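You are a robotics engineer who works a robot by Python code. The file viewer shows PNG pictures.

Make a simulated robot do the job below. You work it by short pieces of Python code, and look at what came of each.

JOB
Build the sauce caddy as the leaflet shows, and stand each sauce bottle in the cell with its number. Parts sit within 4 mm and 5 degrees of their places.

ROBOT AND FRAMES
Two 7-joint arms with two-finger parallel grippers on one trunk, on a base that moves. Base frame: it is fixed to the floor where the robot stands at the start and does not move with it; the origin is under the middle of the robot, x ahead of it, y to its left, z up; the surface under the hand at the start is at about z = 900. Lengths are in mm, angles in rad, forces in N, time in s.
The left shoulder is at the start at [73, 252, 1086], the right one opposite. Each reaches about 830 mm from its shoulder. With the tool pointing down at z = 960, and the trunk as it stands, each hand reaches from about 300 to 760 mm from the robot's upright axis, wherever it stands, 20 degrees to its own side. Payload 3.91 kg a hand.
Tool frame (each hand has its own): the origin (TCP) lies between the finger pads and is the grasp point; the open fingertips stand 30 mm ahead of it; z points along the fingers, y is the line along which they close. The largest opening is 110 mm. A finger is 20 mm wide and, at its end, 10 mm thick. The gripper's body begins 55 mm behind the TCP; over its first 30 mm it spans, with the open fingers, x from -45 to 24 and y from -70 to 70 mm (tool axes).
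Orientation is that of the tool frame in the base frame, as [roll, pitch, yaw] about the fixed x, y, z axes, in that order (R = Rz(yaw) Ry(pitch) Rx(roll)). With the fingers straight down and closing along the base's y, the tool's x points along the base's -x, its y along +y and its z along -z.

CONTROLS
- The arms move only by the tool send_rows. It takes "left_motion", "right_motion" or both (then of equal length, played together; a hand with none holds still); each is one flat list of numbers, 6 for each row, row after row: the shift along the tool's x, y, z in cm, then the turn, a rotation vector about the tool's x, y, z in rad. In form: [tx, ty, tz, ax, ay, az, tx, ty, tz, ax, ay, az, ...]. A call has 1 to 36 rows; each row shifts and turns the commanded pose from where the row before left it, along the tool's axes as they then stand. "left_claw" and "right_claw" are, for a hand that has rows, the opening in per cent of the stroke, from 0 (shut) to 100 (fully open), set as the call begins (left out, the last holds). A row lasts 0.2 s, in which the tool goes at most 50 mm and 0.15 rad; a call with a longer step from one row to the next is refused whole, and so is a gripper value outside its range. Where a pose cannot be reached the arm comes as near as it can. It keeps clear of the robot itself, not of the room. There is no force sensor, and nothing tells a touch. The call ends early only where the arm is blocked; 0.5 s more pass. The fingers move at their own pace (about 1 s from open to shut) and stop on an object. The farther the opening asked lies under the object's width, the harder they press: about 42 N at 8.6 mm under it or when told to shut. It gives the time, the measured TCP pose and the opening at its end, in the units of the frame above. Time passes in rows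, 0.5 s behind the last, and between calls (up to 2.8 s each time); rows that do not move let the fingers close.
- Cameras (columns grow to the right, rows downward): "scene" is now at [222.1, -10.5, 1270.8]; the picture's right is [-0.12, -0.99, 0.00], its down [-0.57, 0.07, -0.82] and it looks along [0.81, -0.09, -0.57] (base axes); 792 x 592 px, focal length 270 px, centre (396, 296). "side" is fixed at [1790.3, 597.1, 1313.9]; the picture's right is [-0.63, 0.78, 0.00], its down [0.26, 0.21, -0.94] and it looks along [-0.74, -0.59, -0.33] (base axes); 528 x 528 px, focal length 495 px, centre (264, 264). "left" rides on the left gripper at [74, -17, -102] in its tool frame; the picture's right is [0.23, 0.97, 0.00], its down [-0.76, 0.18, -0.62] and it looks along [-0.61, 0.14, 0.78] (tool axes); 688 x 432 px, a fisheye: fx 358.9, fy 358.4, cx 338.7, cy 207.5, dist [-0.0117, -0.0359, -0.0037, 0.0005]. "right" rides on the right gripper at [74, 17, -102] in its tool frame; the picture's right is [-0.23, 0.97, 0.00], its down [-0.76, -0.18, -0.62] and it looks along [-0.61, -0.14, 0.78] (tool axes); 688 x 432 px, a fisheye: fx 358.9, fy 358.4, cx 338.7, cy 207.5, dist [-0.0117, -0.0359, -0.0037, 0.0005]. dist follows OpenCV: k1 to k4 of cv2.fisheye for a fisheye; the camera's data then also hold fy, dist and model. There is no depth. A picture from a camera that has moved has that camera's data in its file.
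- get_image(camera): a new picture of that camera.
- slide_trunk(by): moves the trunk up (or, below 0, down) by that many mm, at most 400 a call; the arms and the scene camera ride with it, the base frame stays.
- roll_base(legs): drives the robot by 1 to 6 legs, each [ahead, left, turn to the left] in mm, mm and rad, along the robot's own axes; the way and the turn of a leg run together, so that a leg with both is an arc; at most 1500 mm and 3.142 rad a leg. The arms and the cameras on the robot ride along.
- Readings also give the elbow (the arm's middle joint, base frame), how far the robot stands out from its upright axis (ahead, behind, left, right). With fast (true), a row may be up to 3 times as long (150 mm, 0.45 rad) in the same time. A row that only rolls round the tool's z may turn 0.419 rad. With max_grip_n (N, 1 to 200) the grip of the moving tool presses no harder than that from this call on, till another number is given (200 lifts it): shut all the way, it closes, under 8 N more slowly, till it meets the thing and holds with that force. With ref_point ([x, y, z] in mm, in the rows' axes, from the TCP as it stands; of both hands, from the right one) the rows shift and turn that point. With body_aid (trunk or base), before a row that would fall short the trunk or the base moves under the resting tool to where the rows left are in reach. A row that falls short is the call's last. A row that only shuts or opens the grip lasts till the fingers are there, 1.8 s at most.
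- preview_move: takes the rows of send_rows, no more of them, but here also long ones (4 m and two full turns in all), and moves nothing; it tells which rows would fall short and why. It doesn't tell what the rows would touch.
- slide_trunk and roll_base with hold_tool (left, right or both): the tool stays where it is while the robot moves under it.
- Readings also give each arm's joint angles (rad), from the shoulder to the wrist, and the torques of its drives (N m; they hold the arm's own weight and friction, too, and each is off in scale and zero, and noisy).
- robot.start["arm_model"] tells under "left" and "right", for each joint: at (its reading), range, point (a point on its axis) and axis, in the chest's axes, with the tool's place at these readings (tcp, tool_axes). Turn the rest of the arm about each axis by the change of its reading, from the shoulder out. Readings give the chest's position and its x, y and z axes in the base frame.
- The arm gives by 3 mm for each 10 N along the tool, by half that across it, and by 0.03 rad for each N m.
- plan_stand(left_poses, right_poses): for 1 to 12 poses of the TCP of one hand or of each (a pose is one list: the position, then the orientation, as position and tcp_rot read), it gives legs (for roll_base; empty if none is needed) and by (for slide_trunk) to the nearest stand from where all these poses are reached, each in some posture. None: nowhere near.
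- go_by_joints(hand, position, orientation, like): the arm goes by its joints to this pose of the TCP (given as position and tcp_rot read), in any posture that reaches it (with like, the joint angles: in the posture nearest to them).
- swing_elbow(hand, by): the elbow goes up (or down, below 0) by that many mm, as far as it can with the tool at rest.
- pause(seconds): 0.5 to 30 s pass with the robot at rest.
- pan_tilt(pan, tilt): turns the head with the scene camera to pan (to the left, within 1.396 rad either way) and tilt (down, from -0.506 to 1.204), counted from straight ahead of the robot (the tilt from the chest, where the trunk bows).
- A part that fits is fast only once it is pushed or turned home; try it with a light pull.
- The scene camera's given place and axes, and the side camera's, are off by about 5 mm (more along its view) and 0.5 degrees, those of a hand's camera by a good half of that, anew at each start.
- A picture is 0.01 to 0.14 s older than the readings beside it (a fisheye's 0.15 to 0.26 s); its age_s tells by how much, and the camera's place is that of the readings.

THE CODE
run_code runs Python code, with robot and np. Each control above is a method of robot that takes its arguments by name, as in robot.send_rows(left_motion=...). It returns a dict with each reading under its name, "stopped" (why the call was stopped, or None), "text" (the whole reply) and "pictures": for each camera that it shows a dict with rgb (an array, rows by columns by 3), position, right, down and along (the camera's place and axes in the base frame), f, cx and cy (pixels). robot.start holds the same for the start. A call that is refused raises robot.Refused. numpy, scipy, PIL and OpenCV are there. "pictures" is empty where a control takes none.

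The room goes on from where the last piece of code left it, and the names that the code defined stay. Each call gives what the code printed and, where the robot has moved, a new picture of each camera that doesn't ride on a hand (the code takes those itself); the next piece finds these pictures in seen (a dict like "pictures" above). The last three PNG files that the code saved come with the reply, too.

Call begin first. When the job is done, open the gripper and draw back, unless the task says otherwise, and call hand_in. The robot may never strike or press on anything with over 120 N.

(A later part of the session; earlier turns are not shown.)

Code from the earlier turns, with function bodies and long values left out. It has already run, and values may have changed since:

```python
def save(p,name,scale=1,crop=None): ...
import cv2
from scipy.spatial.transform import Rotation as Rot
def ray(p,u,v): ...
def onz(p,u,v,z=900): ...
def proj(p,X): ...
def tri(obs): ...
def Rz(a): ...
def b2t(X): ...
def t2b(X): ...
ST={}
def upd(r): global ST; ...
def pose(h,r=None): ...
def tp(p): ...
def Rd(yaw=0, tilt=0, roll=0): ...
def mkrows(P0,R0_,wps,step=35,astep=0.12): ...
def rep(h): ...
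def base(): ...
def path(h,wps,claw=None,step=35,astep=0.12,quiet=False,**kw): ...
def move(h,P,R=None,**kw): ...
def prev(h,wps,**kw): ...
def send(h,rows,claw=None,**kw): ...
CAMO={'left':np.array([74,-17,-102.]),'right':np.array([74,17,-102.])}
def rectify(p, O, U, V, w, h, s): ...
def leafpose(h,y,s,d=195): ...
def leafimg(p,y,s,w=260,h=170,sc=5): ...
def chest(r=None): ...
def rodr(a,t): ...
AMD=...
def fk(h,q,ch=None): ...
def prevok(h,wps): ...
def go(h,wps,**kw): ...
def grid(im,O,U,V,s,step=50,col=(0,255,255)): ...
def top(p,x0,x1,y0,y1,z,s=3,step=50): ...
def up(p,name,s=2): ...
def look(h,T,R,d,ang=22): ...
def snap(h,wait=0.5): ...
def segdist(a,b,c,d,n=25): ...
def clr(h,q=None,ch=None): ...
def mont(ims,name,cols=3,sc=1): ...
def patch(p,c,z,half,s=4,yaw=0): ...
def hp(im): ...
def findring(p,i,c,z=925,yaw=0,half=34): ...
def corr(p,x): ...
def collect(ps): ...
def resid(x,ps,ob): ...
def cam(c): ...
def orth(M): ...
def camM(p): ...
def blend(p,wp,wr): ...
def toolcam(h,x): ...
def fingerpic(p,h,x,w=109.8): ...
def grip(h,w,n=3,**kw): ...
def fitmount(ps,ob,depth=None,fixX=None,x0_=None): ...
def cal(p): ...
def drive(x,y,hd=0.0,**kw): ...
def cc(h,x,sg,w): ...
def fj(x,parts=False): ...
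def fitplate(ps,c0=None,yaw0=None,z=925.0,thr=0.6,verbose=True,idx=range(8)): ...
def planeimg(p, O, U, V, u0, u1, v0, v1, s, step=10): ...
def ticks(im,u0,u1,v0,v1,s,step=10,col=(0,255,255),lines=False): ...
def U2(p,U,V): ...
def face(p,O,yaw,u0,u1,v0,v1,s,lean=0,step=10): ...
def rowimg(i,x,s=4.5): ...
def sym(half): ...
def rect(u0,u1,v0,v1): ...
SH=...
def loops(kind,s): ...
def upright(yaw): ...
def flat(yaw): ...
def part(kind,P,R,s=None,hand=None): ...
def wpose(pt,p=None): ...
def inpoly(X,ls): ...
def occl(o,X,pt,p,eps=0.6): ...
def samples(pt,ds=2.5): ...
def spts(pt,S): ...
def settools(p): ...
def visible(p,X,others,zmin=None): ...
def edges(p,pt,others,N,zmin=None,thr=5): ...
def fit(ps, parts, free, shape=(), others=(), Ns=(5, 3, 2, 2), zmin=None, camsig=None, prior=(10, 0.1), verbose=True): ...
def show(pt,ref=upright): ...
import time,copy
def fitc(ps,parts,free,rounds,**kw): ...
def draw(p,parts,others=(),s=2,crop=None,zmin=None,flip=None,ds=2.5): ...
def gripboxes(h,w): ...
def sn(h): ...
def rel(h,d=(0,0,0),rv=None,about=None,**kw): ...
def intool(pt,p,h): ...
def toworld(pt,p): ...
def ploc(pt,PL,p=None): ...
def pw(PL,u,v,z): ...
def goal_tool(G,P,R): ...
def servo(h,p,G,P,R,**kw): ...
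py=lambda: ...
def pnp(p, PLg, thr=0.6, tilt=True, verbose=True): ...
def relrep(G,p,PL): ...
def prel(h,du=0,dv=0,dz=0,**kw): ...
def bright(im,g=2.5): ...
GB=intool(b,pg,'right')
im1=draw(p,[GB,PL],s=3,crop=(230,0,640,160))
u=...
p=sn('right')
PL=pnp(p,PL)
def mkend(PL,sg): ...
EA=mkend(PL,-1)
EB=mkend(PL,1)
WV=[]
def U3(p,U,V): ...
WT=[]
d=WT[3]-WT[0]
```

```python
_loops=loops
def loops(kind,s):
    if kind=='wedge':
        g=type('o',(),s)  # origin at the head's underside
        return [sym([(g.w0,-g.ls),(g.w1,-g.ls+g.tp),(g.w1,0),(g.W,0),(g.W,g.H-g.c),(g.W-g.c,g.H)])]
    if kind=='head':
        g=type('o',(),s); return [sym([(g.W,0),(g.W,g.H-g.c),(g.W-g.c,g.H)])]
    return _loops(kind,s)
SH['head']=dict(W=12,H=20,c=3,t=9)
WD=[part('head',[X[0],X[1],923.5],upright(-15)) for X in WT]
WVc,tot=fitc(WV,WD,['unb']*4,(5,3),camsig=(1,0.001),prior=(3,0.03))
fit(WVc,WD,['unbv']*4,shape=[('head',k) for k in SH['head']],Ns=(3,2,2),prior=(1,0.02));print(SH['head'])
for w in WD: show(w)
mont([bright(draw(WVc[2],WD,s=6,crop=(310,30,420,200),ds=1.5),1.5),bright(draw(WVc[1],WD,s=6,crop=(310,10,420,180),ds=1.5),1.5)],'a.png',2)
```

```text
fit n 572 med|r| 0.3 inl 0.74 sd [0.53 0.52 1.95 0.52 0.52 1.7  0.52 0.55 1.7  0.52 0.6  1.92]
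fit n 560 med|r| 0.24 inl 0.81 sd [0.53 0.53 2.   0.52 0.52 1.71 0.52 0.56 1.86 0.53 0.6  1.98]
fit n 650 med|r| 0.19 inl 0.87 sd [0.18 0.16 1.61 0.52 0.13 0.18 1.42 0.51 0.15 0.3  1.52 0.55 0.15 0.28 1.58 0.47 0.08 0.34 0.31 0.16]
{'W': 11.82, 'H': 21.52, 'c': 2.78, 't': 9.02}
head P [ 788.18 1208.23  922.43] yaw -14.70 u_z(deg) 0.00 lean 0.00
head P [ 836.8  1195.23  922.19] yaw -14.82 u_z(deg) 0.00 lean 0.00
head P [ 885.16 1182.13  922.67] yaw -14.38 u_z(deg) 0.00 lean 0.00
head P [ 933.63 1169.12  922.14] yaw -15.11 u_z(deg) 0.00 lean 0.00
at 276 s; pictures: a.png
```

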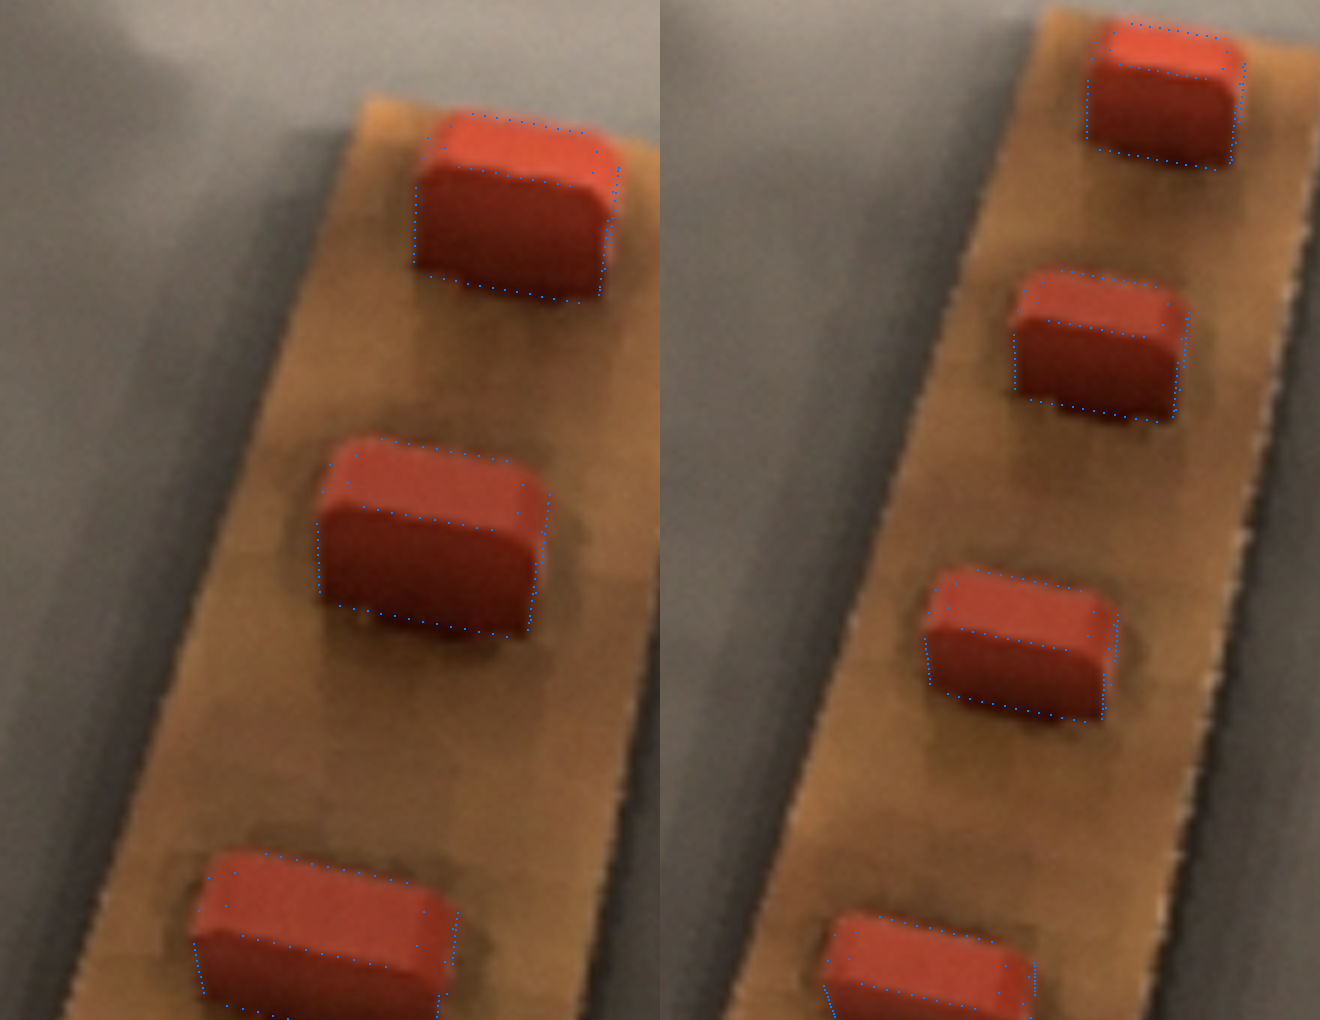

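```python
def chest_at(x,y,hd=0,lvl='top'):
    off,z,tl={'top':(-12,1259,0.135),'mid':(30,1180,0.37),'low':(58,1096,0.537)}[lvl]
    R=Rz(np.radians(hd))@Rot.from_euler('y',tl).as_matrix()
    return np.array([x,y,z])+Rz(np.radians(hd))@[off,0,0],R
def ik(h,P,R,q0,ch=None,elb=None,it=60):
    q=np.array(q0,float);rng=AMD[h]['rng']
    for i in range(it):
        p,r,pts,axs=fk(h,q,ch)
        e=np.r_[np.array(P)-p,200*Rot.from_matrix(R@r.T).as_rotvec()]
        J=np.vstack([np.cross(axs,p-pts).T,200*axs.T])
        if elb is not None:
            Je=np.cross(axs,pts[3]-pts).T;Je[:,3:]=0;w=0.3 if i<it-15 else 0
            J=np.vstack([J,w*Je]);e2=np.r_[e,w*(np.array(elb)-pts[3])]
        else: e2=e
        dq=np.linalg.solve(J.T@J+25*np.eye(7),J.T@e2);dq*=min(1,0.3/(abs(dq).max()+1e-9))
        q=np.clip(q+dq,rng[:,0],rng[:,1])
        if elb is None and np.linalg.norm(e)<0.05: break
    return q,np.linalg.norm(e)
BOT={1:[531,1150],2:[531,1230],3:[450,1147],4:[657,1150],5:[898,930],6:[701,1229],7:[900,996],8:[622,1235]}
def obstacles(skip=()):
    O=[]
    for k,b in BOT.items():
        if k in skip: continue
        for z in np.arange(920,1000,20): O.append((b[0],b[1],z,24,k))
        O+= [(b[0],b[1],1010,16,k),(b[0],b[1],1030,15,k)]
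    for y in np.arange(673,1100,15):
        for s in np.arange(0,303,20): O.append((447+s*.472,y,900+s*.882,2,20))
        O.append((592,y,1167,2,20))
    for u in(-119.5,119.5):
        for v,z in[(0,1121),(20,1115),(-20,1115),(26,1080),(-26,1080),(36,1030),(-36,1030),(70,996),(-70,996),(0,1080),(0,1040),(0,1000),(70,950),(-70,950)]:
            O.append(tuple(pw(PL,u,v,z))+(6,30))
    return np.array(O)
def spheres(h,q,ch=None):
    P,R,pts,axs=fk(h,q,ch);S=[]
    for f in np.linspace(0.3,1,6): S.append(tuple(pts[1]+(pts[3]-pts[1])*f)+(58 if f<0.9 else 72,0))
    for f,r in[(0,55),(0.25,58),(0.45,66),(0.62,66),(0.8,50),(1,58)]: S.append(tuple(pts[4]+(pts[5]-pts[4])*f)+(r,1))
    S.append(tuple(P-R[:,2]*125)+(42,2))
    for y in(-38,0,38): S.append(tuple(P+R@[-10,y,-85])+(42,2))
    S.append(tuple(P+R@(CAMO[h]+[10,0,-14]))+(27,3))
    return np.array(S)
def clear(h,q=None,ch=None,skip=()):
    S=spheres(h,ST[h+'_joint angles'] if q is None else q,ch);O=obstacles(skip)
    D=np.linalg.norm(S[:,None,:3]-O[None,:,:3],axis=2)-S[:,None,3]-O[None,:,3];out={}
    for g,n in enumerate(['upper','fore','hand','cam']):
        m=S[:,4]==g;d=D[m];j=np.unravel_index(d.argmin(),d.shape);v=(round(d.min()),int(O[j[1],4]))
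        t=(S[m,2]-S[m,3]-900).min();wl=(1025-S[m,0]-S[m,3]).min()
        if t<v[0]: v=(round(t),'table')
        if wl<v[0]: v=(round(wl),'wall')
        out[n]=v
    return out
def scan(h,P,R,ch,skip=(),angs=(0,20,40,60,80)):
    sg=1 if h=='left' else -1;_,_,pts,_=fk(h,np.zeros(7),ch);sh=pts[1];wr=np.array(P)-190*R[:,2];ax=(wr-sh)/np.linalg.norm(wr-sh)
    out=np.cross([0,0,1],ax)*sg;out/=np.linalg.norm(out);upv=np.cross(ax,out)*sg;print(' dist',round(np.linalg.norm(wr-sh)))
    for a in angs:
        e=(sh+wr)/2+np.sqrt(max(325**2-np.linalg.norm(wr-sh)**2/4,900))*(np.cos(np.radians(a))*out+np.sin(np.radians(a))*upv);best=None
        for q7 in(-2,0,2):
            q,er=ik(h,P,R,[2.1,0.6,-1.8,1.5,-1.2,1.4,q7],ch,e)
            if best is None or er<best[1]-0.1: best=(q,er)
        q,er=best
        print('  ',a,'err %.1f'%er,q.round(2),fk(h,q,ch)[2][3].round(0),clear(h,q,ch,skip))
def wedge_tool(Pw,adir,th=45,top=True,lead=(3.3,16.2),tip=29):
    # Pw: centre of the head's underside; adir: heading (deg) in which the fingers point
    a=Rz(np.radians(adir))@[1,0,0];t=np.radians(th)
    R=Rd(adir+180,-th) if top else Rd(adir,th)
    T=np.array(Pw)+a*(lead[0]-10*np.cos(t))+np.array([0,0,lead[1]-10*np.sin(t)])
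    return T-R[:,2]*tip,R
for nm,Pw,ad,h,ch in[('pick3 L',WD[3]['P'],-15,'left',chest_at(300,946)),('pick2 L',WD[2]['P'],-15,'left',chest_at(300,946)),
     ('ins left L',pw(PL,-131,0,925),-89,'left',chest_at(300,946)),('ins right R',pw(PL,131,0,925),91,'right',chest_at(300,800)),
     ('ins right L',pw(PL,131,0,925),91,'left',chest_at(300,480)),('pick2 R',WD[2]['P'],-15,'right',chest_at(240,960,35))]:
    print(nm);P,R=wedge_tool(Pw,ad);scan(h,P,R,ch)
```

```text
pick3 L
 dist 502
   0 err 0.0 [ 1.35  0.76 -1.56  1.54 -2.42  0.72  0.88] [ 554. 1405. 1166.] {'upper': (131, 2), 'fore': (6, 6), 'hand': (63, 'table'), 'cam': (105, 'wall')}
   20 err 0.0 [ 1.66  0.7  -2.03  1.54 -2.43  0.55  1.2 ] [ 578. 1393. 1231.] {'upper': (163, 2), 'fore': (23, 6), 'hand': (63, 'table'), 'cam': (105, 'wall')}
   40 err 0.0 [ 1.89  0.56 -2.42  1.54 -2.59  0.4   1.64] [ 599. 1359. 1287.] {'upper': (184, 2), 'fore': (26, 6), 'hand': (63, 'table'), 'cam': (105, 'wall')}
   60 err 15.1 [ 1.97  0.47 -2.57  1.54 -2.75  0.34  1.95] [ 608. 1334. 1310.] {'upper': (186, 20), 'fore': (32, 6), 'hand': (68, 'table'), 'cam': (104, 'wall')}
   80 err 22.7 [ 1.97  0.46 -2.57  1.54 -2.77  0.34  1.97] [ 609. 1332. 1312.] {'upper': (185, 20), 'fore': (35, 6), 'hand': (71, 'table'), 'cam': (103, 'wall')}
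pick2 L
 dist 457
   0 err 0.0 [ 1.3   0.89 -1.54  1.75 -2.52  0.77  0.97] [ 523. 1437. 1165.] {'upper': (151, 2), 'fore': (-8, 6), 'hand': (21, 6), 'cam': (116, 6)}
   20 err 0.0 [ 1.68  0.83 -2.07  1.75 -2.58  0.62  1.33] [ 553. 1425. 1237.] {'upper': (177, 2), 'fore': (-8, 6), 'hand': (21, 6), 'cam': (116, 6)}
   40 err 0.0 [ 1.95  0.66 -2.48  1.75 -2.77  0.49  1.8 ] [ 580. 1387. 1300.] {'upper': (196, 3), 'fore': (-8, 6), 'hand': (21, 6), 'cam': (116, 6)}
   60 err 3.5 [ 2.    0.6  -2.57  1.75 -2.85  0.47  1.95] [ 586. 1374. 1313.] {'upper': (198, 3), 'fore': (-7, 6), 'hand': (22, 6), 'cam': (117, 6)}
   80 err 5.5 [ 2.    0.6  -2.57  1.75 -2.85  0.47  1.95] [ 587. 1373. 1314.] {'upper': (198, 3), 'fore': (-6, 6), 'hand': (23, 6), 'cam': (118, 6)}
ins left L
 dist 502
   0 err 0.0 [ 1.37  0.72 -1.58  1.54 -1.13  0.81 -1.06] [ 562. 1395. 1167.] {'upper': (127, 2), 'fore': (4, 6), 'hand': (29, 4), 'cam': (28, 30)}
   20 err 0.0 [ 1.67  0.67 -2.03  1.54 -0.72  0.61 -1.29] [ 585. 1383. 1232.] {'upper': (160, 2), 'fore': (23, 6), 'hand': (29, 4), 'cam': (28, 30)}
   40 err 0.0 [ 1.89  0.53 -2.41  1.54 -0.1   0.51 -1.72] [ 605. 1348. 1289.] {'upper': (183, 2), 'fore': (33, 6), 'hand': (29, 4), 'cam': (28, 30)}
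   60 err 14.8 [ 1.97  0.43 -2.57  1.54  0.26  0.52 -1.99] [ 613. 1321. 1314.] {'upper': (180, 20), 'fore': (39, 6), 'hand': (35, 4), 'cam': (21, 30)}
   80 err 30.6 [ 1.98  0.41 -2.57  1.54  0.31  0.53 -2.02] [ 614. 1317. 1318.] {'upper': (179, 20), 'fore': (46, 6), 'hand': (39, 30), 'cam': (13, 30)}
ins right R
 dist 516
   0 err 0.0 [ 1.41  0.57 -1.62  1.47 -1.14  0.78 -1.01] [ 590.  393. 1168.] {'upper': (187, 20), 'fore': (106, 30), 'hand': (55, 30), 'cam': (28, 30)}
   20 err 0.0 [ 1.66  0.52 -2.02  1.47 -0.71  0.59 -1.23] [ 610.  407. 1229.] {'upper': (184, 20), 'fore': (106, 30), 'hand': (55, 30), 'cam': (28, 30)}
   40 err 0.0 [ 1.86  0.38 -2.38  1.47 -0.08  0.49 -1.67] [ 624.  443. 1284.] {'upper': (175, 20), 'fore': (106, 30), 'hand': (55, 30), 'cam': (28, 30)}
   60 err 11.4 [ 1.96  0.27 -2.57  1.47  0.36  0.52 -1.99] [ 629.  476. 1313.] {'upper': (166, 20), 'fore': (102, 30), 'hand': (49, 30), 'cam': (22, 30)}
   80 err 26.7 [ 1.97  0.25 -2.57  1.47  0.42  0.52 -2.03] [ 630.  481. 1316.] {'upper': (165, 20), 'fore': (96, 30), 'hand': (41, 30), 'cam': (15, 30)}
ins right L
 dist 526
   0 err 0.0 [ 1.43  0.45 -1.66  1.42 -2.21  2.    2.55] [ 608.  849. 1168.] {'upper': (-57, 20), 'fore': (8, 30), 'hand': (55, 30), 'cam': (28, 30)}
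   20 err 0.0 [ 1.66  0.39 -2.02  1.42 -1.91  1.8   2.67] [ 625.  833. 1228.] {'upper': (-5, 20), 'fore': (19, 30), 'hand': (55, 30), 'cam': (28, 30)}
   40 err 0.0 [ 1.84  0.26 -2.36  1.42 -1.65  1.57  2.72] [ 635.  797. 1281.] {'upper': (47, 20), 'fore': (39, 30), 'hand': (55, 30), 'cam': (28, 30)}
   60 err 0.2 [ 1.94  0.14 -2.57  1.42 -1.47  1.4   2.71] [ 636.  763. 1309.] {'upper': (75, 20), 'fore': (57, 30), 'hand': (55, 30), 'cam': (28, 30)}
   80 err 0.9 [ 1.94  0.14 -2.57  1.42 -1.47  1.4   2.71] [ 636.  763. 1310.] {'upper': (75, 20), 'fore': (57, 30), 'hand': (56, 30), 'cam': (29, 30)}
pick2 R
 dist 601
   0 err 0.0 [ 1.45  0.12 -1.66  0.91 -2.49  1.48  1.84] [ 661.  934. 1168.] {'upper': (-34, 20), 'fore': (-8, 6), 'hand': (21, 6), 'cam': (115, 6)}
   20 err 0.0 [ 1.59  0.08 -2.    0.91 -2.19  1.36  1.95] [ 662.  947. 1205.] {'upper': (-7, 20), 'fore': (-8, 6), 'hand': (21, 6), 'cam': (115, 6)}
   40 err 0.0 [ 1.71  0.   -2.32  0.91 -1.9   1.22  2.02] [ 652.  966. 1238.] {'upper': (17, 20), 'fore': (-8, 6), 'hand': (21, 6), 'cam': (115, 6)}
   60 err 0.0 [ 1.79 -0.09 -2.57  0.91 -1.67  1.1   2.05] [ 636.  985. 1258.] {'upper': (27, 20), 'fore': (-8, 6), 'hand': (21, 6), 'cam': (115, 6)}
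   80 err 0.1 [ 1.79 -0.09 -2.57  0.91 -1.67  1.1   2.05] [ 636.  985. 1258.] {'upper': (27, 20), 'fore': (-8, 6), 'hand': (21, 6), 'cam': (115, 6)}
at 276 s; pictures: none, as the robot has not moved
```

```python
BV=[]
for P,R in[([800,1230,1180],Rd(90,0)),([701,1229,1140],Rd(90,0))]:
    go('left',[(P,R)]);BV.append(sn('left'));print(clear('left'))
def capfind(p,c,z=1042.0,half=22,dbg=False):
    im=patch(p,c,z,half,4).astype(np.float32);mn=im.min(2)
    yy,xx=np.mgrid[:im.shape[0],:im.shape[1]]
    rr=np.hypot(*np.mgrid[-48:49,-48:49])/4
    K=np.exp(-0.5*((rr-8.0)/0.7)**2);K/=K.sum();K2=np.exp(-0.5*((rr-10.6)/0.6)**2);K2/=K2.sum()
    res=cv2.filter2D(mn,-1,K-K2);res[:40]=res[-40:]=res[:,:40]=res[:,-40:]=-1e3
    b,a=np.unravel_index(res.argmax(),res.shape)
    X=np.array([c[0]+half-b/4,c[1]+half-a/4,z])
    return X,res.max()
for p in BV: print(capfind(p,BOT[6]))
print(tri([(p,*proj(p,capfind(p,BOT[6])[0])) for p in BV+[WV[0],WV[3]]]))
p=WV[3];b=np.array([701,1229,900.]);d=b-p['position'];d[2]=0;d/=np.linalg.norm(d);U=np.cross(d,[0,0,1])
save(ticks(planeimg(p,b,U,[0,0,1],-40,40,-10,160,5),-40,40,-10,160,5,lines=True),'a.png')
up(BV[1],'b.png')
```

```text
left P [ 800.  1230.3 1181.8] rot(xyz vs down) [-0.   0.  90.2] w 109.9 q [2.019, 0.778, -1.693, 1.494, -1.361, 1.681, -0.848] elb [ 549. 1408. 1332.]
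{'upper': (211, 3), 'fore': (168, 'wall'), 'hand': (145, 'wall'), 'cam': (181, 'wall')}
left P [ 700.7 1230.5 1139.8] rot(xyz vs down) [-0.1  0.  90.2] w 109.9 q [2.025, 1.014, -1.723, 1.972, -1.382, 1.607, -0.613] elb [ 499. 1464. 1314.]
{'upper': (215, 3), 'fore': (179, 20), 'hand': (128, 20), 'cam': (134, 20)}
(array([ 701.5, 1228.5, 1042. ]), np.float32(74.66379))
(array([ 702.25, 1229.5 , 1042.  ]), np.float32(78.627815))
(array([ 701.76, 1228.78, 1042.45]), [0.4, 0.8, 0.8, 0.5])
at 279 s; pictures: scene, side, a.png, b.png
```

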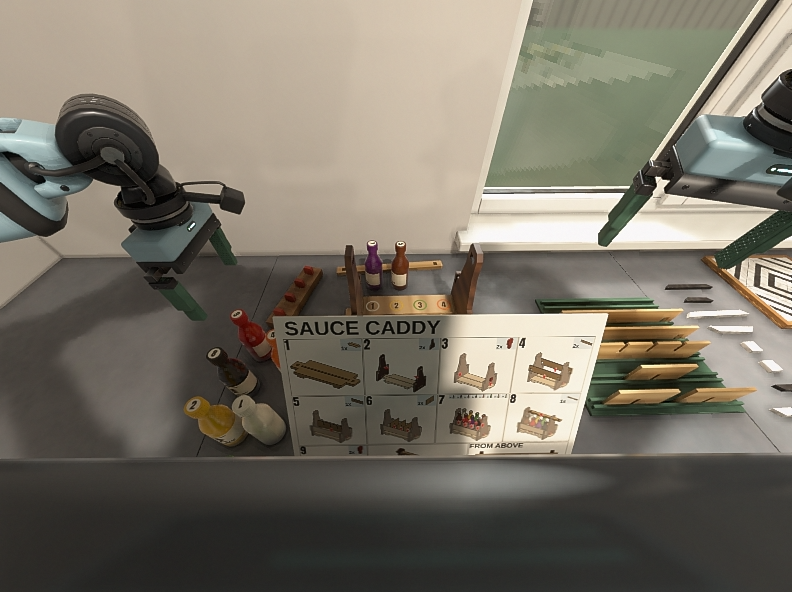

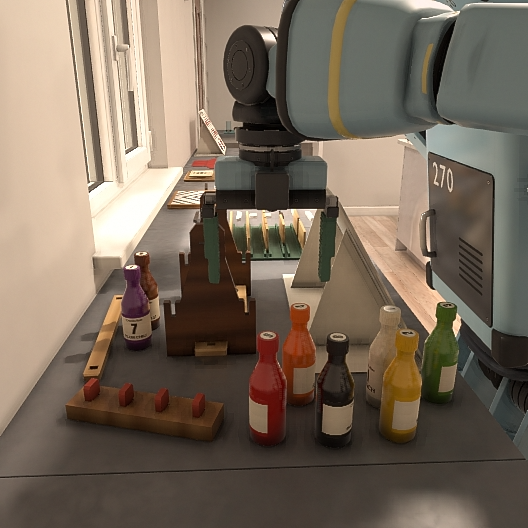

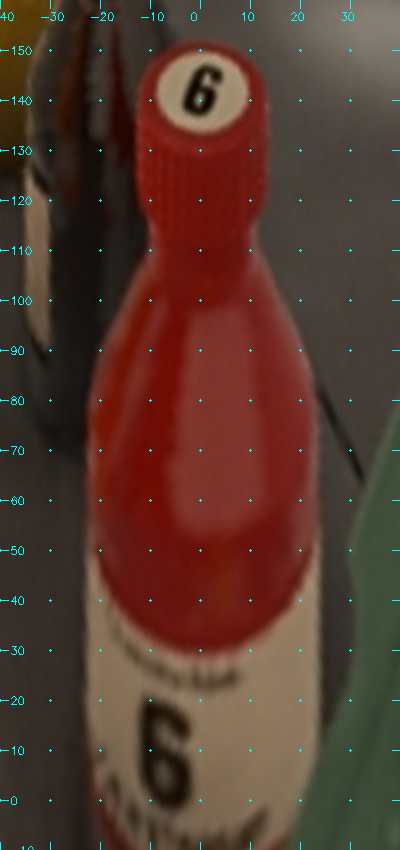

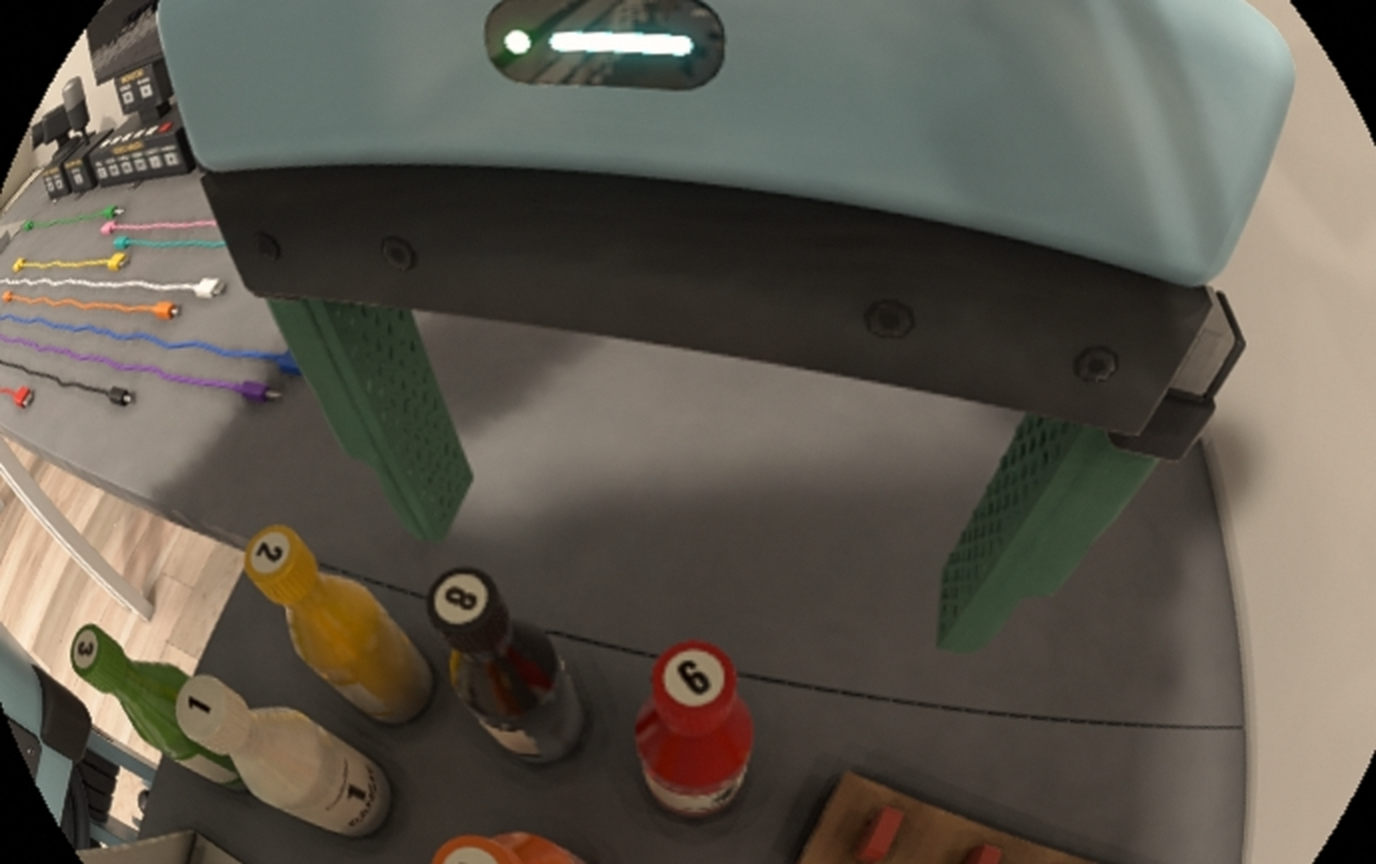

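```python
p=BV[1];X,_=capfind(p,BOT[6]);Pt=p['tools']['left'][0]
rel('left',[X[0]-Pt[0],X[1]-Pt[1],1090-Pt[2]],claw=42,step=20)
rel('left',[0,0,-41],step=10)
print(grip('left',0,7,max_grip_n=30));p=sn('left');Pg=p['tools']['left'][0];print(Pg,capfind(p,X))
rel('left',[0,0,45],step=10)
go('left',[([705,1300,1094],None),([850,1370,1094],None)],step=20)
p=sn('left');Pt=p['tools']['left'][0]
rel('left',[0,0,Pg[2]-Pt[2]+4],step=10);rel('left',[0,0,-4.3],step=1.5)
p=sn('left');print(p['tools']['left'][0]);up(p,'a.png')
```

```text
left P [ 703.1 1229.6 1089.6] rot(xyz vs down) [ 0.   0.1 89.8] w 45.7 q [1.927, 1.018, -1.758, 1.988, -1.471, 1.52, -0.613] elb [ 503. 1463. 1291.]
left P [ 702.9 1228.4 1047.4] rot(xyz vs down) [ 0.   0.1 89.8] w 45.7 q [1.857, 1.009, -1.81, 1.984, -1.545, 1.435, -0.606] elb [ 508. 1464. 1281.]
24.8
[ 702.83 1228.27 1048.26] (array([ 702.75, 1228.25, 1042.  ]), np.float32(40.753704))
left P [ 703.8 1229.1 1092. ] rot(xyz vs down) [ 0.   0.1 89.8] w 24.8 q [1.922, 1.012, -1.752, 1.979, -1.47, 1.525, -0.616] elb [ 504. 1464. 1294.]
left P [ 848.2 1369.9 1095.4] rot(xyz vs down) [ 0.   0.1 89.8] w 24.8 q [1.871, 0.85, -1.761, 1.14, -1.447, 1.548, -1.29] elb [ 542. 1423. 1288.]
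left P [ 848.9 1367.7 1051.1] rot(xyz vs down) [ 0.   0.1 89.8] w 24.8 q [1.796, 0.848, -1.766, 1.141, -1.466, 1.47, -1.288] elb [ 545. 1427. 1270.]
left P [ 849.8 1368.3 1047.7] rot(xyz vs down) [ 0.3 -0.1 89.8] w 24.8 q [1.789, 0.843, -1.768, 1.131, -1.466, 1.468, -1.292] elb [ 547. 1425. 1267.]
[ 849.3  1368.59 1048.2 ]
at 293 s; pictures: scene, side, a.png
```

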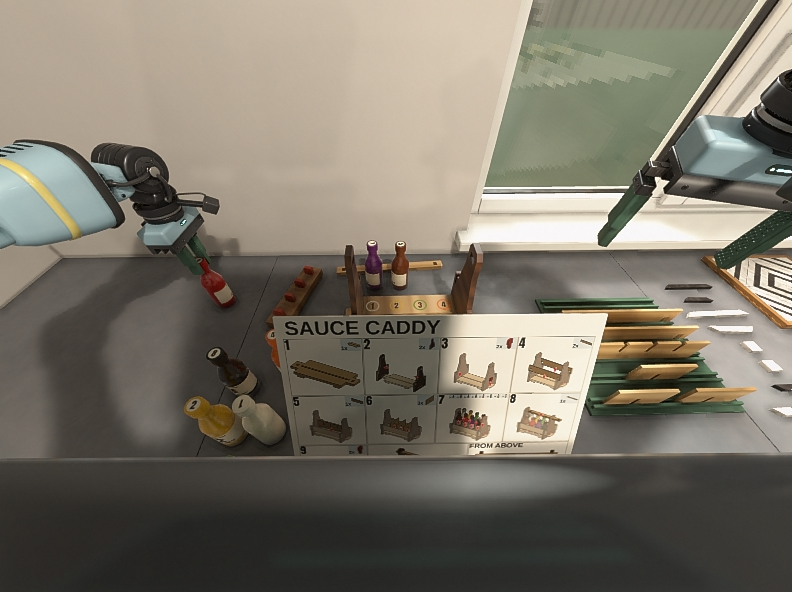

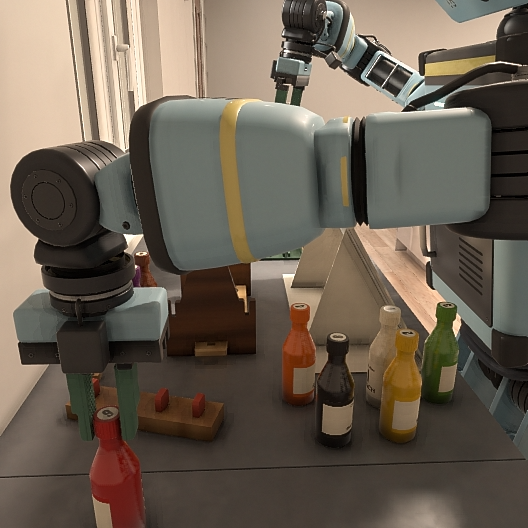

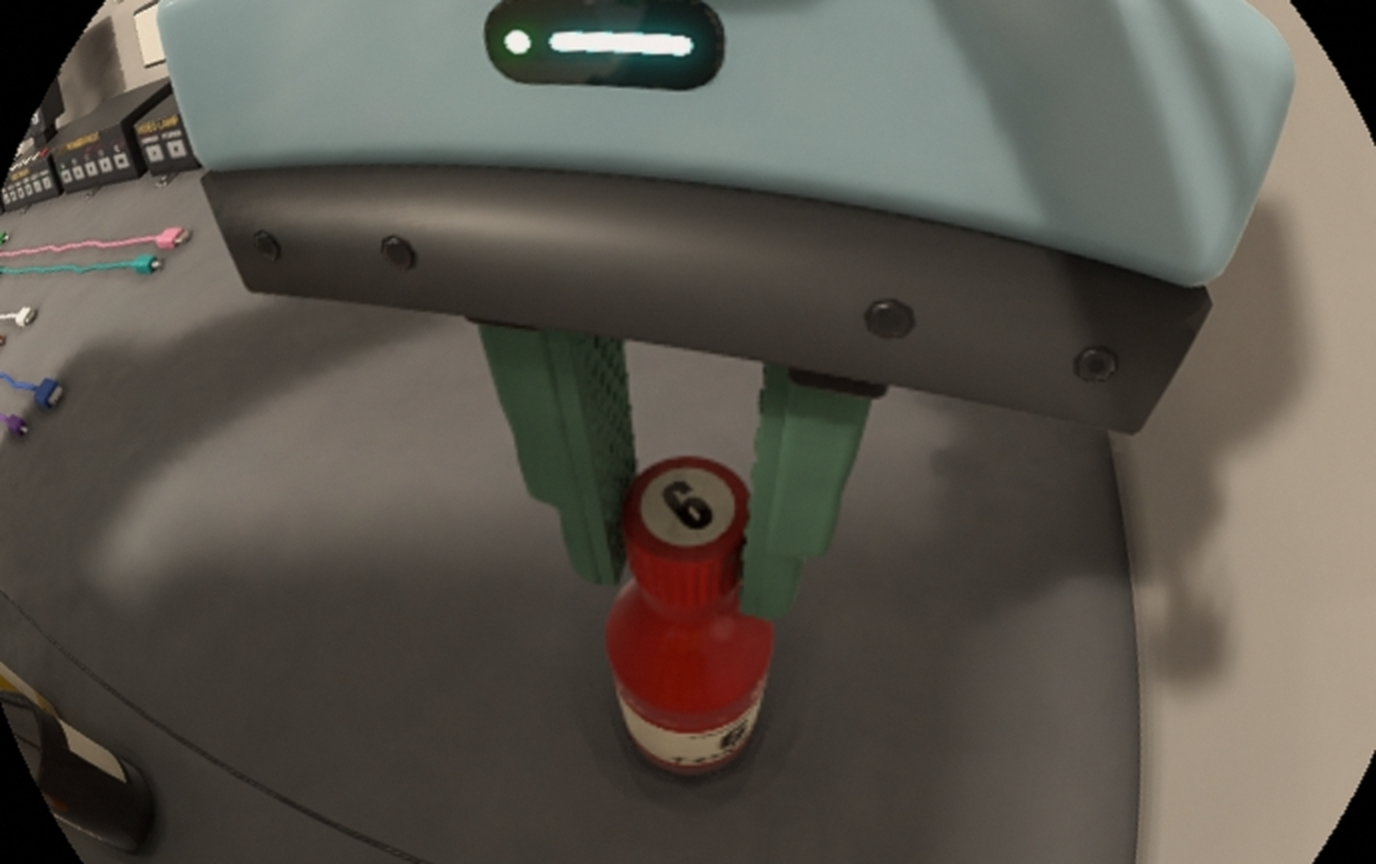

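```python
rel('left',[0,0,-0.7]);grip('left',46,4);p=sn('left');print(capfind(p,[849,1368]))
rel('left',[0,0,80],step=15);p=sn('left');X,m=capfind(p,[849,1368]);print(X,m);BOT[6]=list(X[:2])
for k in(1,2,3,8):
    X,m=capfind(BV[1],BOT[k],half=30);print(k,X,m)
    if m>12: BOT[k]=list(X[:2])
for nm,Pw,ad,h,ch in[('pick3 L',WD[3]['P'],-15,'left',chest()),('pick2 L',WD[2]['P'],-15,'left',chest()),('ins left L',pw(PL,-131,0,925),-89,'left',chest())]:
    print(nm);P,R=wedge_tool(Pw,ad);scan(h,P,R,ch,angs=(20,40))
```

```text
left P [ 849.5 1368.2 1047.7] rot(xyz vs down) [ 0.1 -0.1 89.8] w 24.8 q [1.789, 0.845, -1.768, 1.136, -1.468, 1.466, -1.29] elb [ 549. 1425. 1271.]
(array([ 849.25, 1368.  , 1042.  ]), np.float32(63.197292))
left P [ 849.1 1367.4 1126.6] rot(xyz vs down) [ 0.  -0.2 89.6] w 45.5 q [1.925, 0.838, -1.759, 1.124, -1.431, 1.606, -1.295] elb [ 545. 1419. 1303.]
[ 848.5 1368.5 1042. ] 91.5989
1 [ 521.25 1137.   1042.  ] 26.319761
2 [ 538.   1229.75 1042.  ] 56.689533
3 [ 461.   1153.75 1042.  ] 57.7543
8 [ 621.25 1236.   1042.  ] 77.73769
pick3 L
 dist 506
   20 err 0.0 [ 1.67  0.7  -2.02  1.52 -2.42  0.54  1.18] [ 575. 1391. 1230.] {'upper': (163, 2), 'fore': (67, 8), 'hand': (63, 'table'), 'cam': (105, 'wall')}
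   40 err 0.0 [ 1.89  0.56 -2.42  1.52 -2.57  0.39  1.62] [ 596. 1357. 1286.] {'upper': (186, 2), 'fore': (75, 4), 'hand': (63, 'table'), 'cam': (105, 'wall')}
pick2 L
 dist 461
   20 err 0.0 [ 1.69  0.82 -2.06  1.73 -2.57  0.61  1.32] [ 550. 1423. 1236.] {'upper': (180, 2), 'fore': (44, 8), 'hand': (63, 'table'), 'cam': (128, 6)}
   40 err 0.0 [ 1.96  0.66 -2.48  1.73 -2.76  0.48  1.79] [ 577. 1385. 1299.] {'upper': (197, 3), 'fore': (46, 4), 'hand': (63, 'table'), 'cam': (128, 6)}
ins left L
 dist 506
   20 err 0.0 [ 1.67  0.67 -2.02  1.52 -0.71  0.62 -1.3 ] [ 582. 1381. 1231.] {'upper': (160, 2), 'fore': (69, 8), 'hand': (29, 4), 'cam': (28, 30)}
   40 err 0.0 [ 1.9   0.53 -2.41  1.52 -0.1   0.52 -1.72] [ 602. 1346. 1287.] {'upper': (184, 2), 'fore': (71, 4), 'hand': (29, 4), 'cam': (28, 30)}
at 297 s; pictures: scene, side
```

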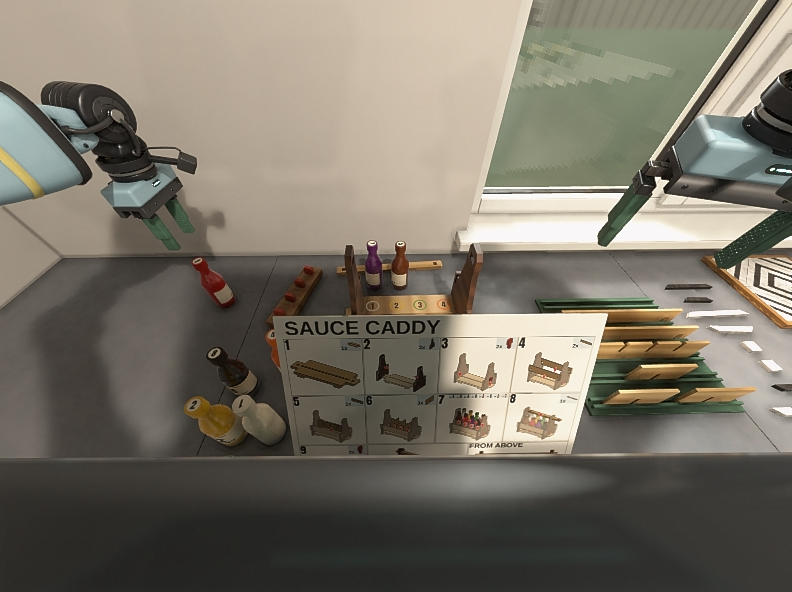

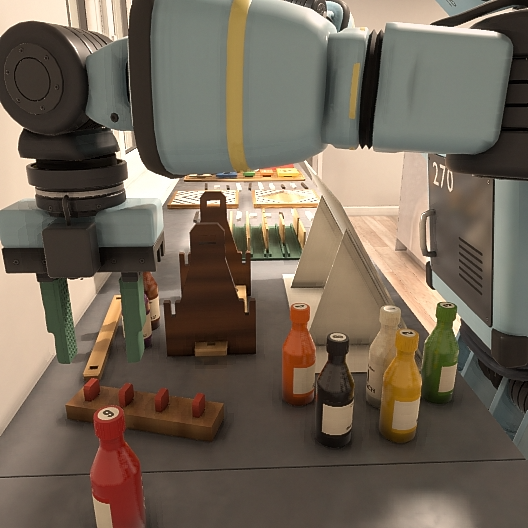

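```python
P,R=wedge_tool(WD[3]['P'],-15)
go('left',[([850,1260,1160],Rd(130,-10)),(P+[0,0,110],R)],claw=40);print(clear('left'))
go('left',[(P+[0,0,35],R)],step=15);print(clear('left'))
p=sn('left');w=copy.deepcopy(WD[3]);w2=copy.deepcopy(WD[2]);fit([p],[w,w2],['unb','unb'],Ns=(6,3,2),prior=(3,0.01));show(w);show(w2);print(p['tools']['left'][0],P)
save(bright(draw(p,[w,w2],s=4,crop=(220,0,470,260),ds=1.5),1.5),'a.png')
```

```text
left P [ 909.9 1175.6 1063. ] rot(xyz vs down) [ -0.3  45.1 164.8] w 43.7 q [1.731, 0.806, -1.775, 1.642, -2.162, 0.773, 0.878] elb [ 557. 1414. 1256.]
{'upper': (186, 2), 'fore': (132, 8), 'hand': (91, 30), 'cam': (105, 'wall')}
left P [ 910.5 1175.6  988.2] rot(xyz vs down) [  0.5  45.3 165.2] w 43.7 q [1.587, 0.768, -1.794, 1.567, -2.323, 0.661, 0.972] elb [ 563. 1405. 1218.]
{'upper': (162, 2), 'fore': (80, 8), 'hand': (82, 6), 'cam': (105, 'wall')}
fit n 44 med|r| 0.26 inl 0.86 sd [0.23 0.2  0.96 3.   3.   1.  ]
head P [ 933.1  1170.07  922.14] yaw -14.76 u_z(deg) 0.00 lean 0.00
head P [ 885.16 1182.13  922.67] yaw -14.38 u_z(deg) 0.00 lean 0.00
[ 911.21 1175.42  987.87] [ 910.18 1175.4   951.77]
at 304 s; pictures: scene, side, a.png
```

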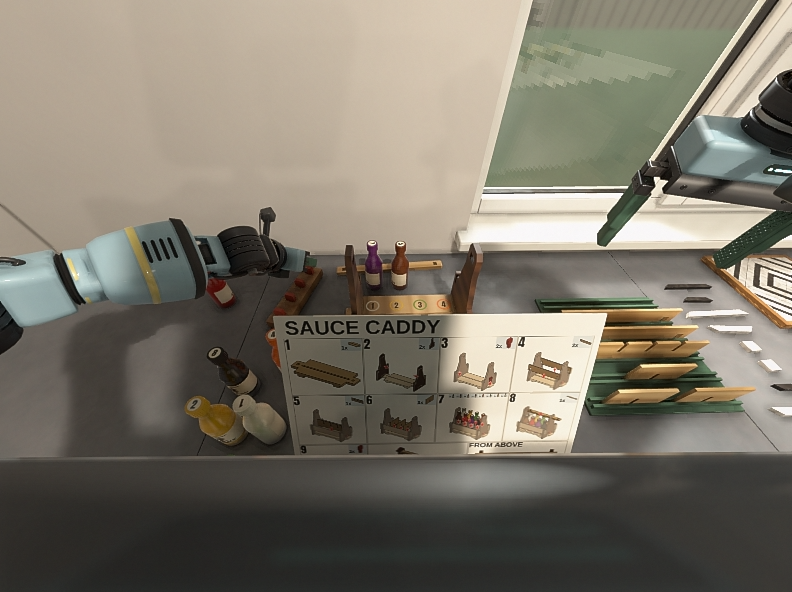

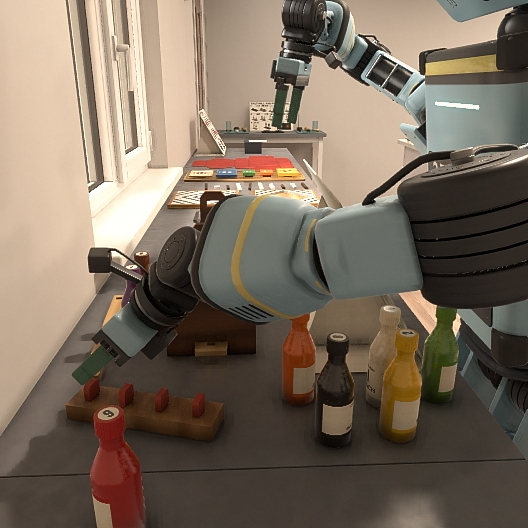

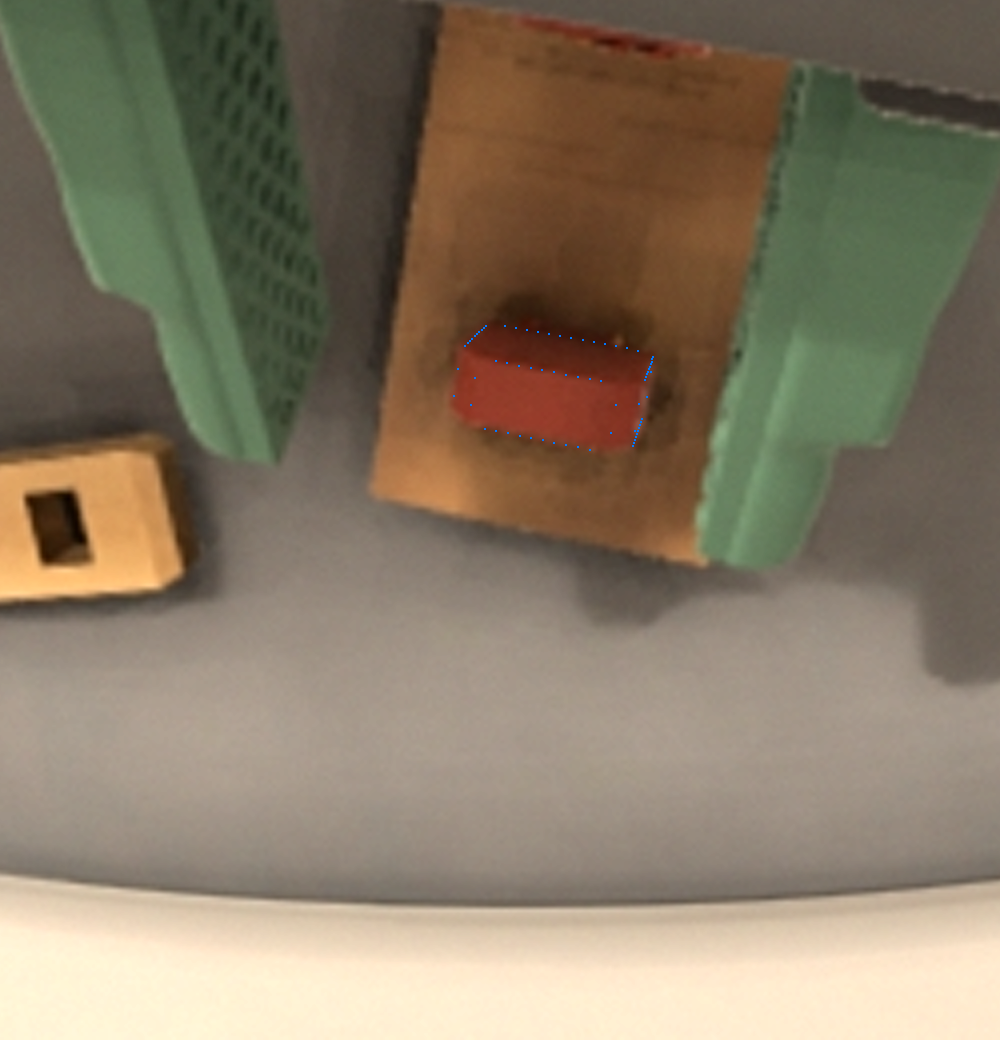

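```python
upd(robot.swing_elbow(hand='left',by=45));p=sn('left');fit([p],[w],['unb'],Ns=(4,2),prior=(2,0.01));show(w)
P,R=wedge_tool(w['P'],-15);rel('left',P+[0,0,8]-p['tools']['left'][0],step=8,claw=31);print(clear('left'))
p=sn('left');fit([p],[w],['unb'],Ns=(4,2),prior=(2,0.01));show(w)
P,R=wedge_tool(w['P'],-15);rel('left',P-p['tools']['left'][0],step=3)
p=sn('left');fit([p],[w],['unb'],Ns=(4,2),prior=(2,0.01));show(w);print(wedge_tool(w['P'],-15)[0]-p['tools']['left'][0])
save(bright(draw(p,[w],s=6,crop=(270,80,430,220),ds=1.5),1.5),'a.png')
```

```text
fit n 43 med|r| 0.35 inl 0.86 sd [0.25 0.21 0.97]
head P [ 933.28 1169.54  922.14] yaw -14.68 u_z(deg) 0.00 lean 0.00
left P [ 909.3 1176.2  960.5] rot(xyz vs down) [  0.5  45.3 165.3] w 33.8 q [1.724, 0.698, -2.096, 1.534, -2.416, 0.513, 1.232] elb [ 574. 1390. 1241.]
{'upper': (172, 2), 'fore': (73, 8), 'hand': (70, 'table'), 'cam': (107, 'wall')}
fit n 48 med|r| 0.22 inl 0.85 sd [0.17 0.14 0.92]
head P [ 932.91 1169.6   922.14] yaw -14.65 u_z(deg) 0.00 lean 0.00
left P [ 909.7 1176.   950.5] rot(xyz vs down) [  0.7  45.3 165.3] w 33.8 q [1.698, 0.693, -2.086, 1.518, -2.436, 0.508, 1.241] elb [ 577. 1387. 1236.]
fit n 45 med|r| 0.26 inl 0.89 sd [0.16 0.14 0.91]
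head P [ 933.42 1169.49  922.14] yaw -14.68 u_z(deg) 0.00 lean 0.00
[-0.23 -0.46  0.91]
at 308 s; pictures: scene, side, a.png
```

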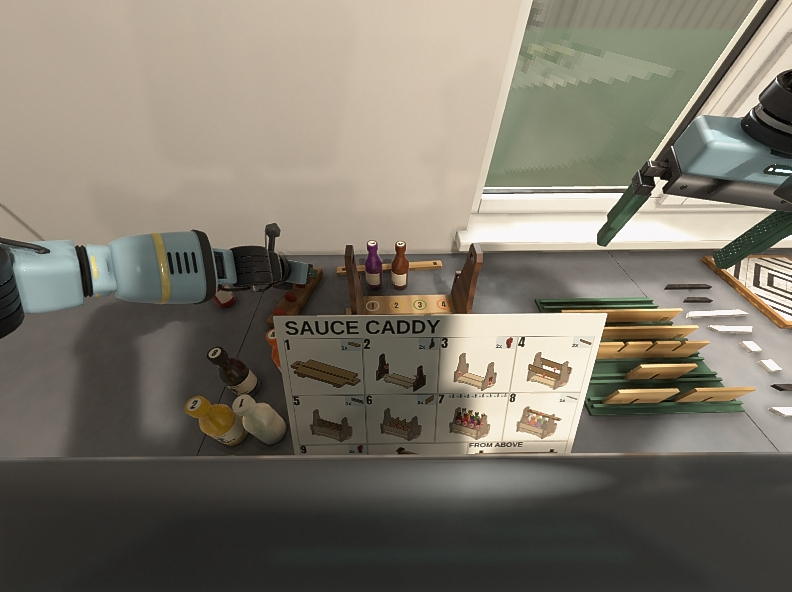

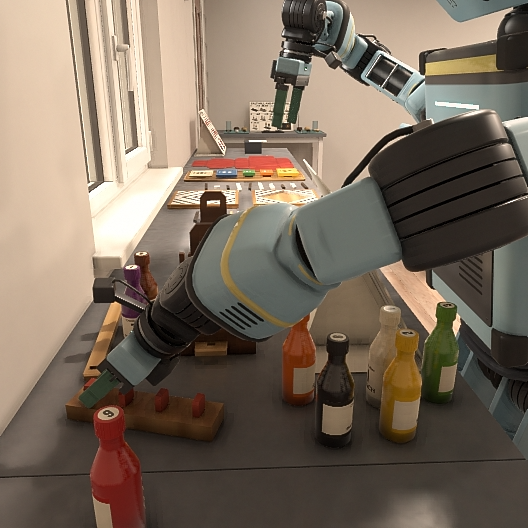

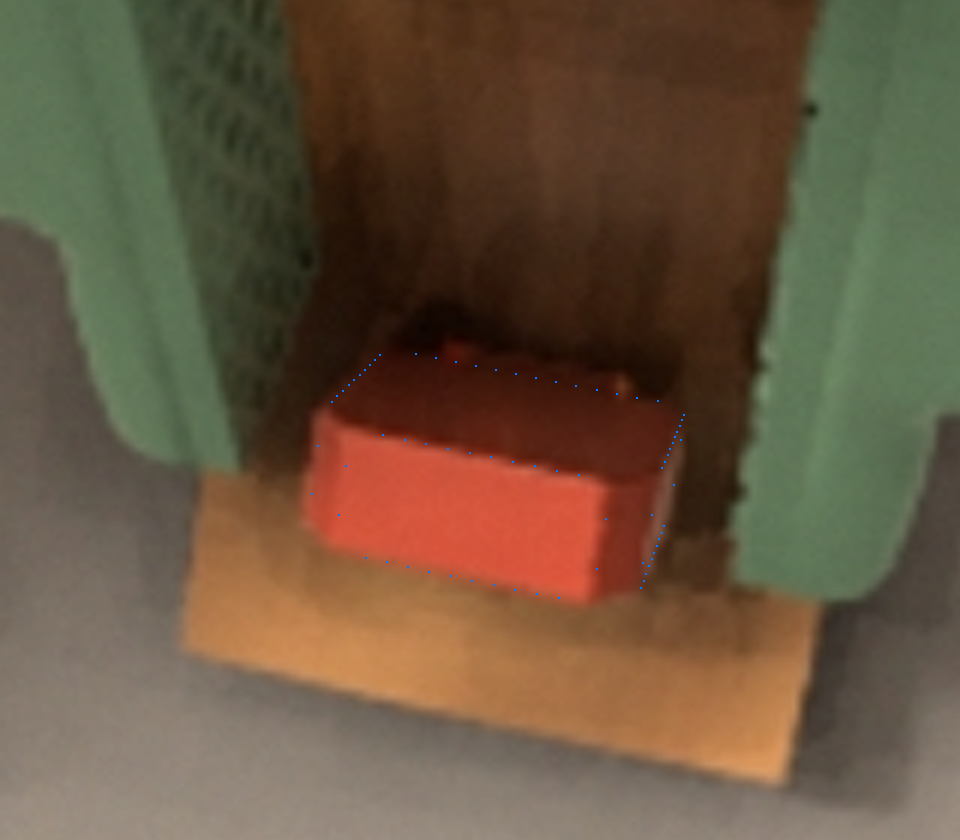

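```python
rel('left',[0,-0.4,0.5],quiet=True)
print(grip('left',0,7,max_grip_n=30));p=sn('left');GW=intool(w,p,'left');fit([p],[GW],['una'],Ns=(4,2),prior=(1,0.02));print(GW['P'],GW['R'].round(3))
im1=bright(draw(p,[GW],s=6,crop=(270,80,430,220),ds=1.5),1.5)
rel('left',[0,0,40],step=4)
p=sn('left');g2=dict(GW);fit([p],[g2],['una'],Ns=(4,2),prior=(1,0.02));print(g2['P'],g2['R'].round(3))
mont([im1,bright(draw(p,[GW],s=6,crop=(270,80,430,220),ds=1.5),1.5)],'a.png',2,0.8)
```

```text
22.7
fit n 30 med|r| 0.19 inl 0.93 sd [0.22 0.25 1.21]
[-3.3   0.16 37.66] [[ 0.    0.71 -0.7 ]
 [ 1.    0.01  0.01]
 [ 0.01 -0.7  -0.71]]
left P [ 908.3 1176.6  990.5] rot(xyz vs down) [  0.7  45.3 165.3] w 22.7 q [1.785, 0.721, -2.087, 1.58, -2.33, 0.55, 1.166] elb [ 572. 1397. 1261.]
fit n 25 med|r| 0.17 inl 0.96 sd [0.21 0.25 1.21]
[-3.23  0.08 37.73] [[ 0.    0.71 -0.71]
 [ 1.    0.01  0.01]
 [ 0.01 -0.71 -0.71]]
at 314 s; pictures: scene, side, a.png
```

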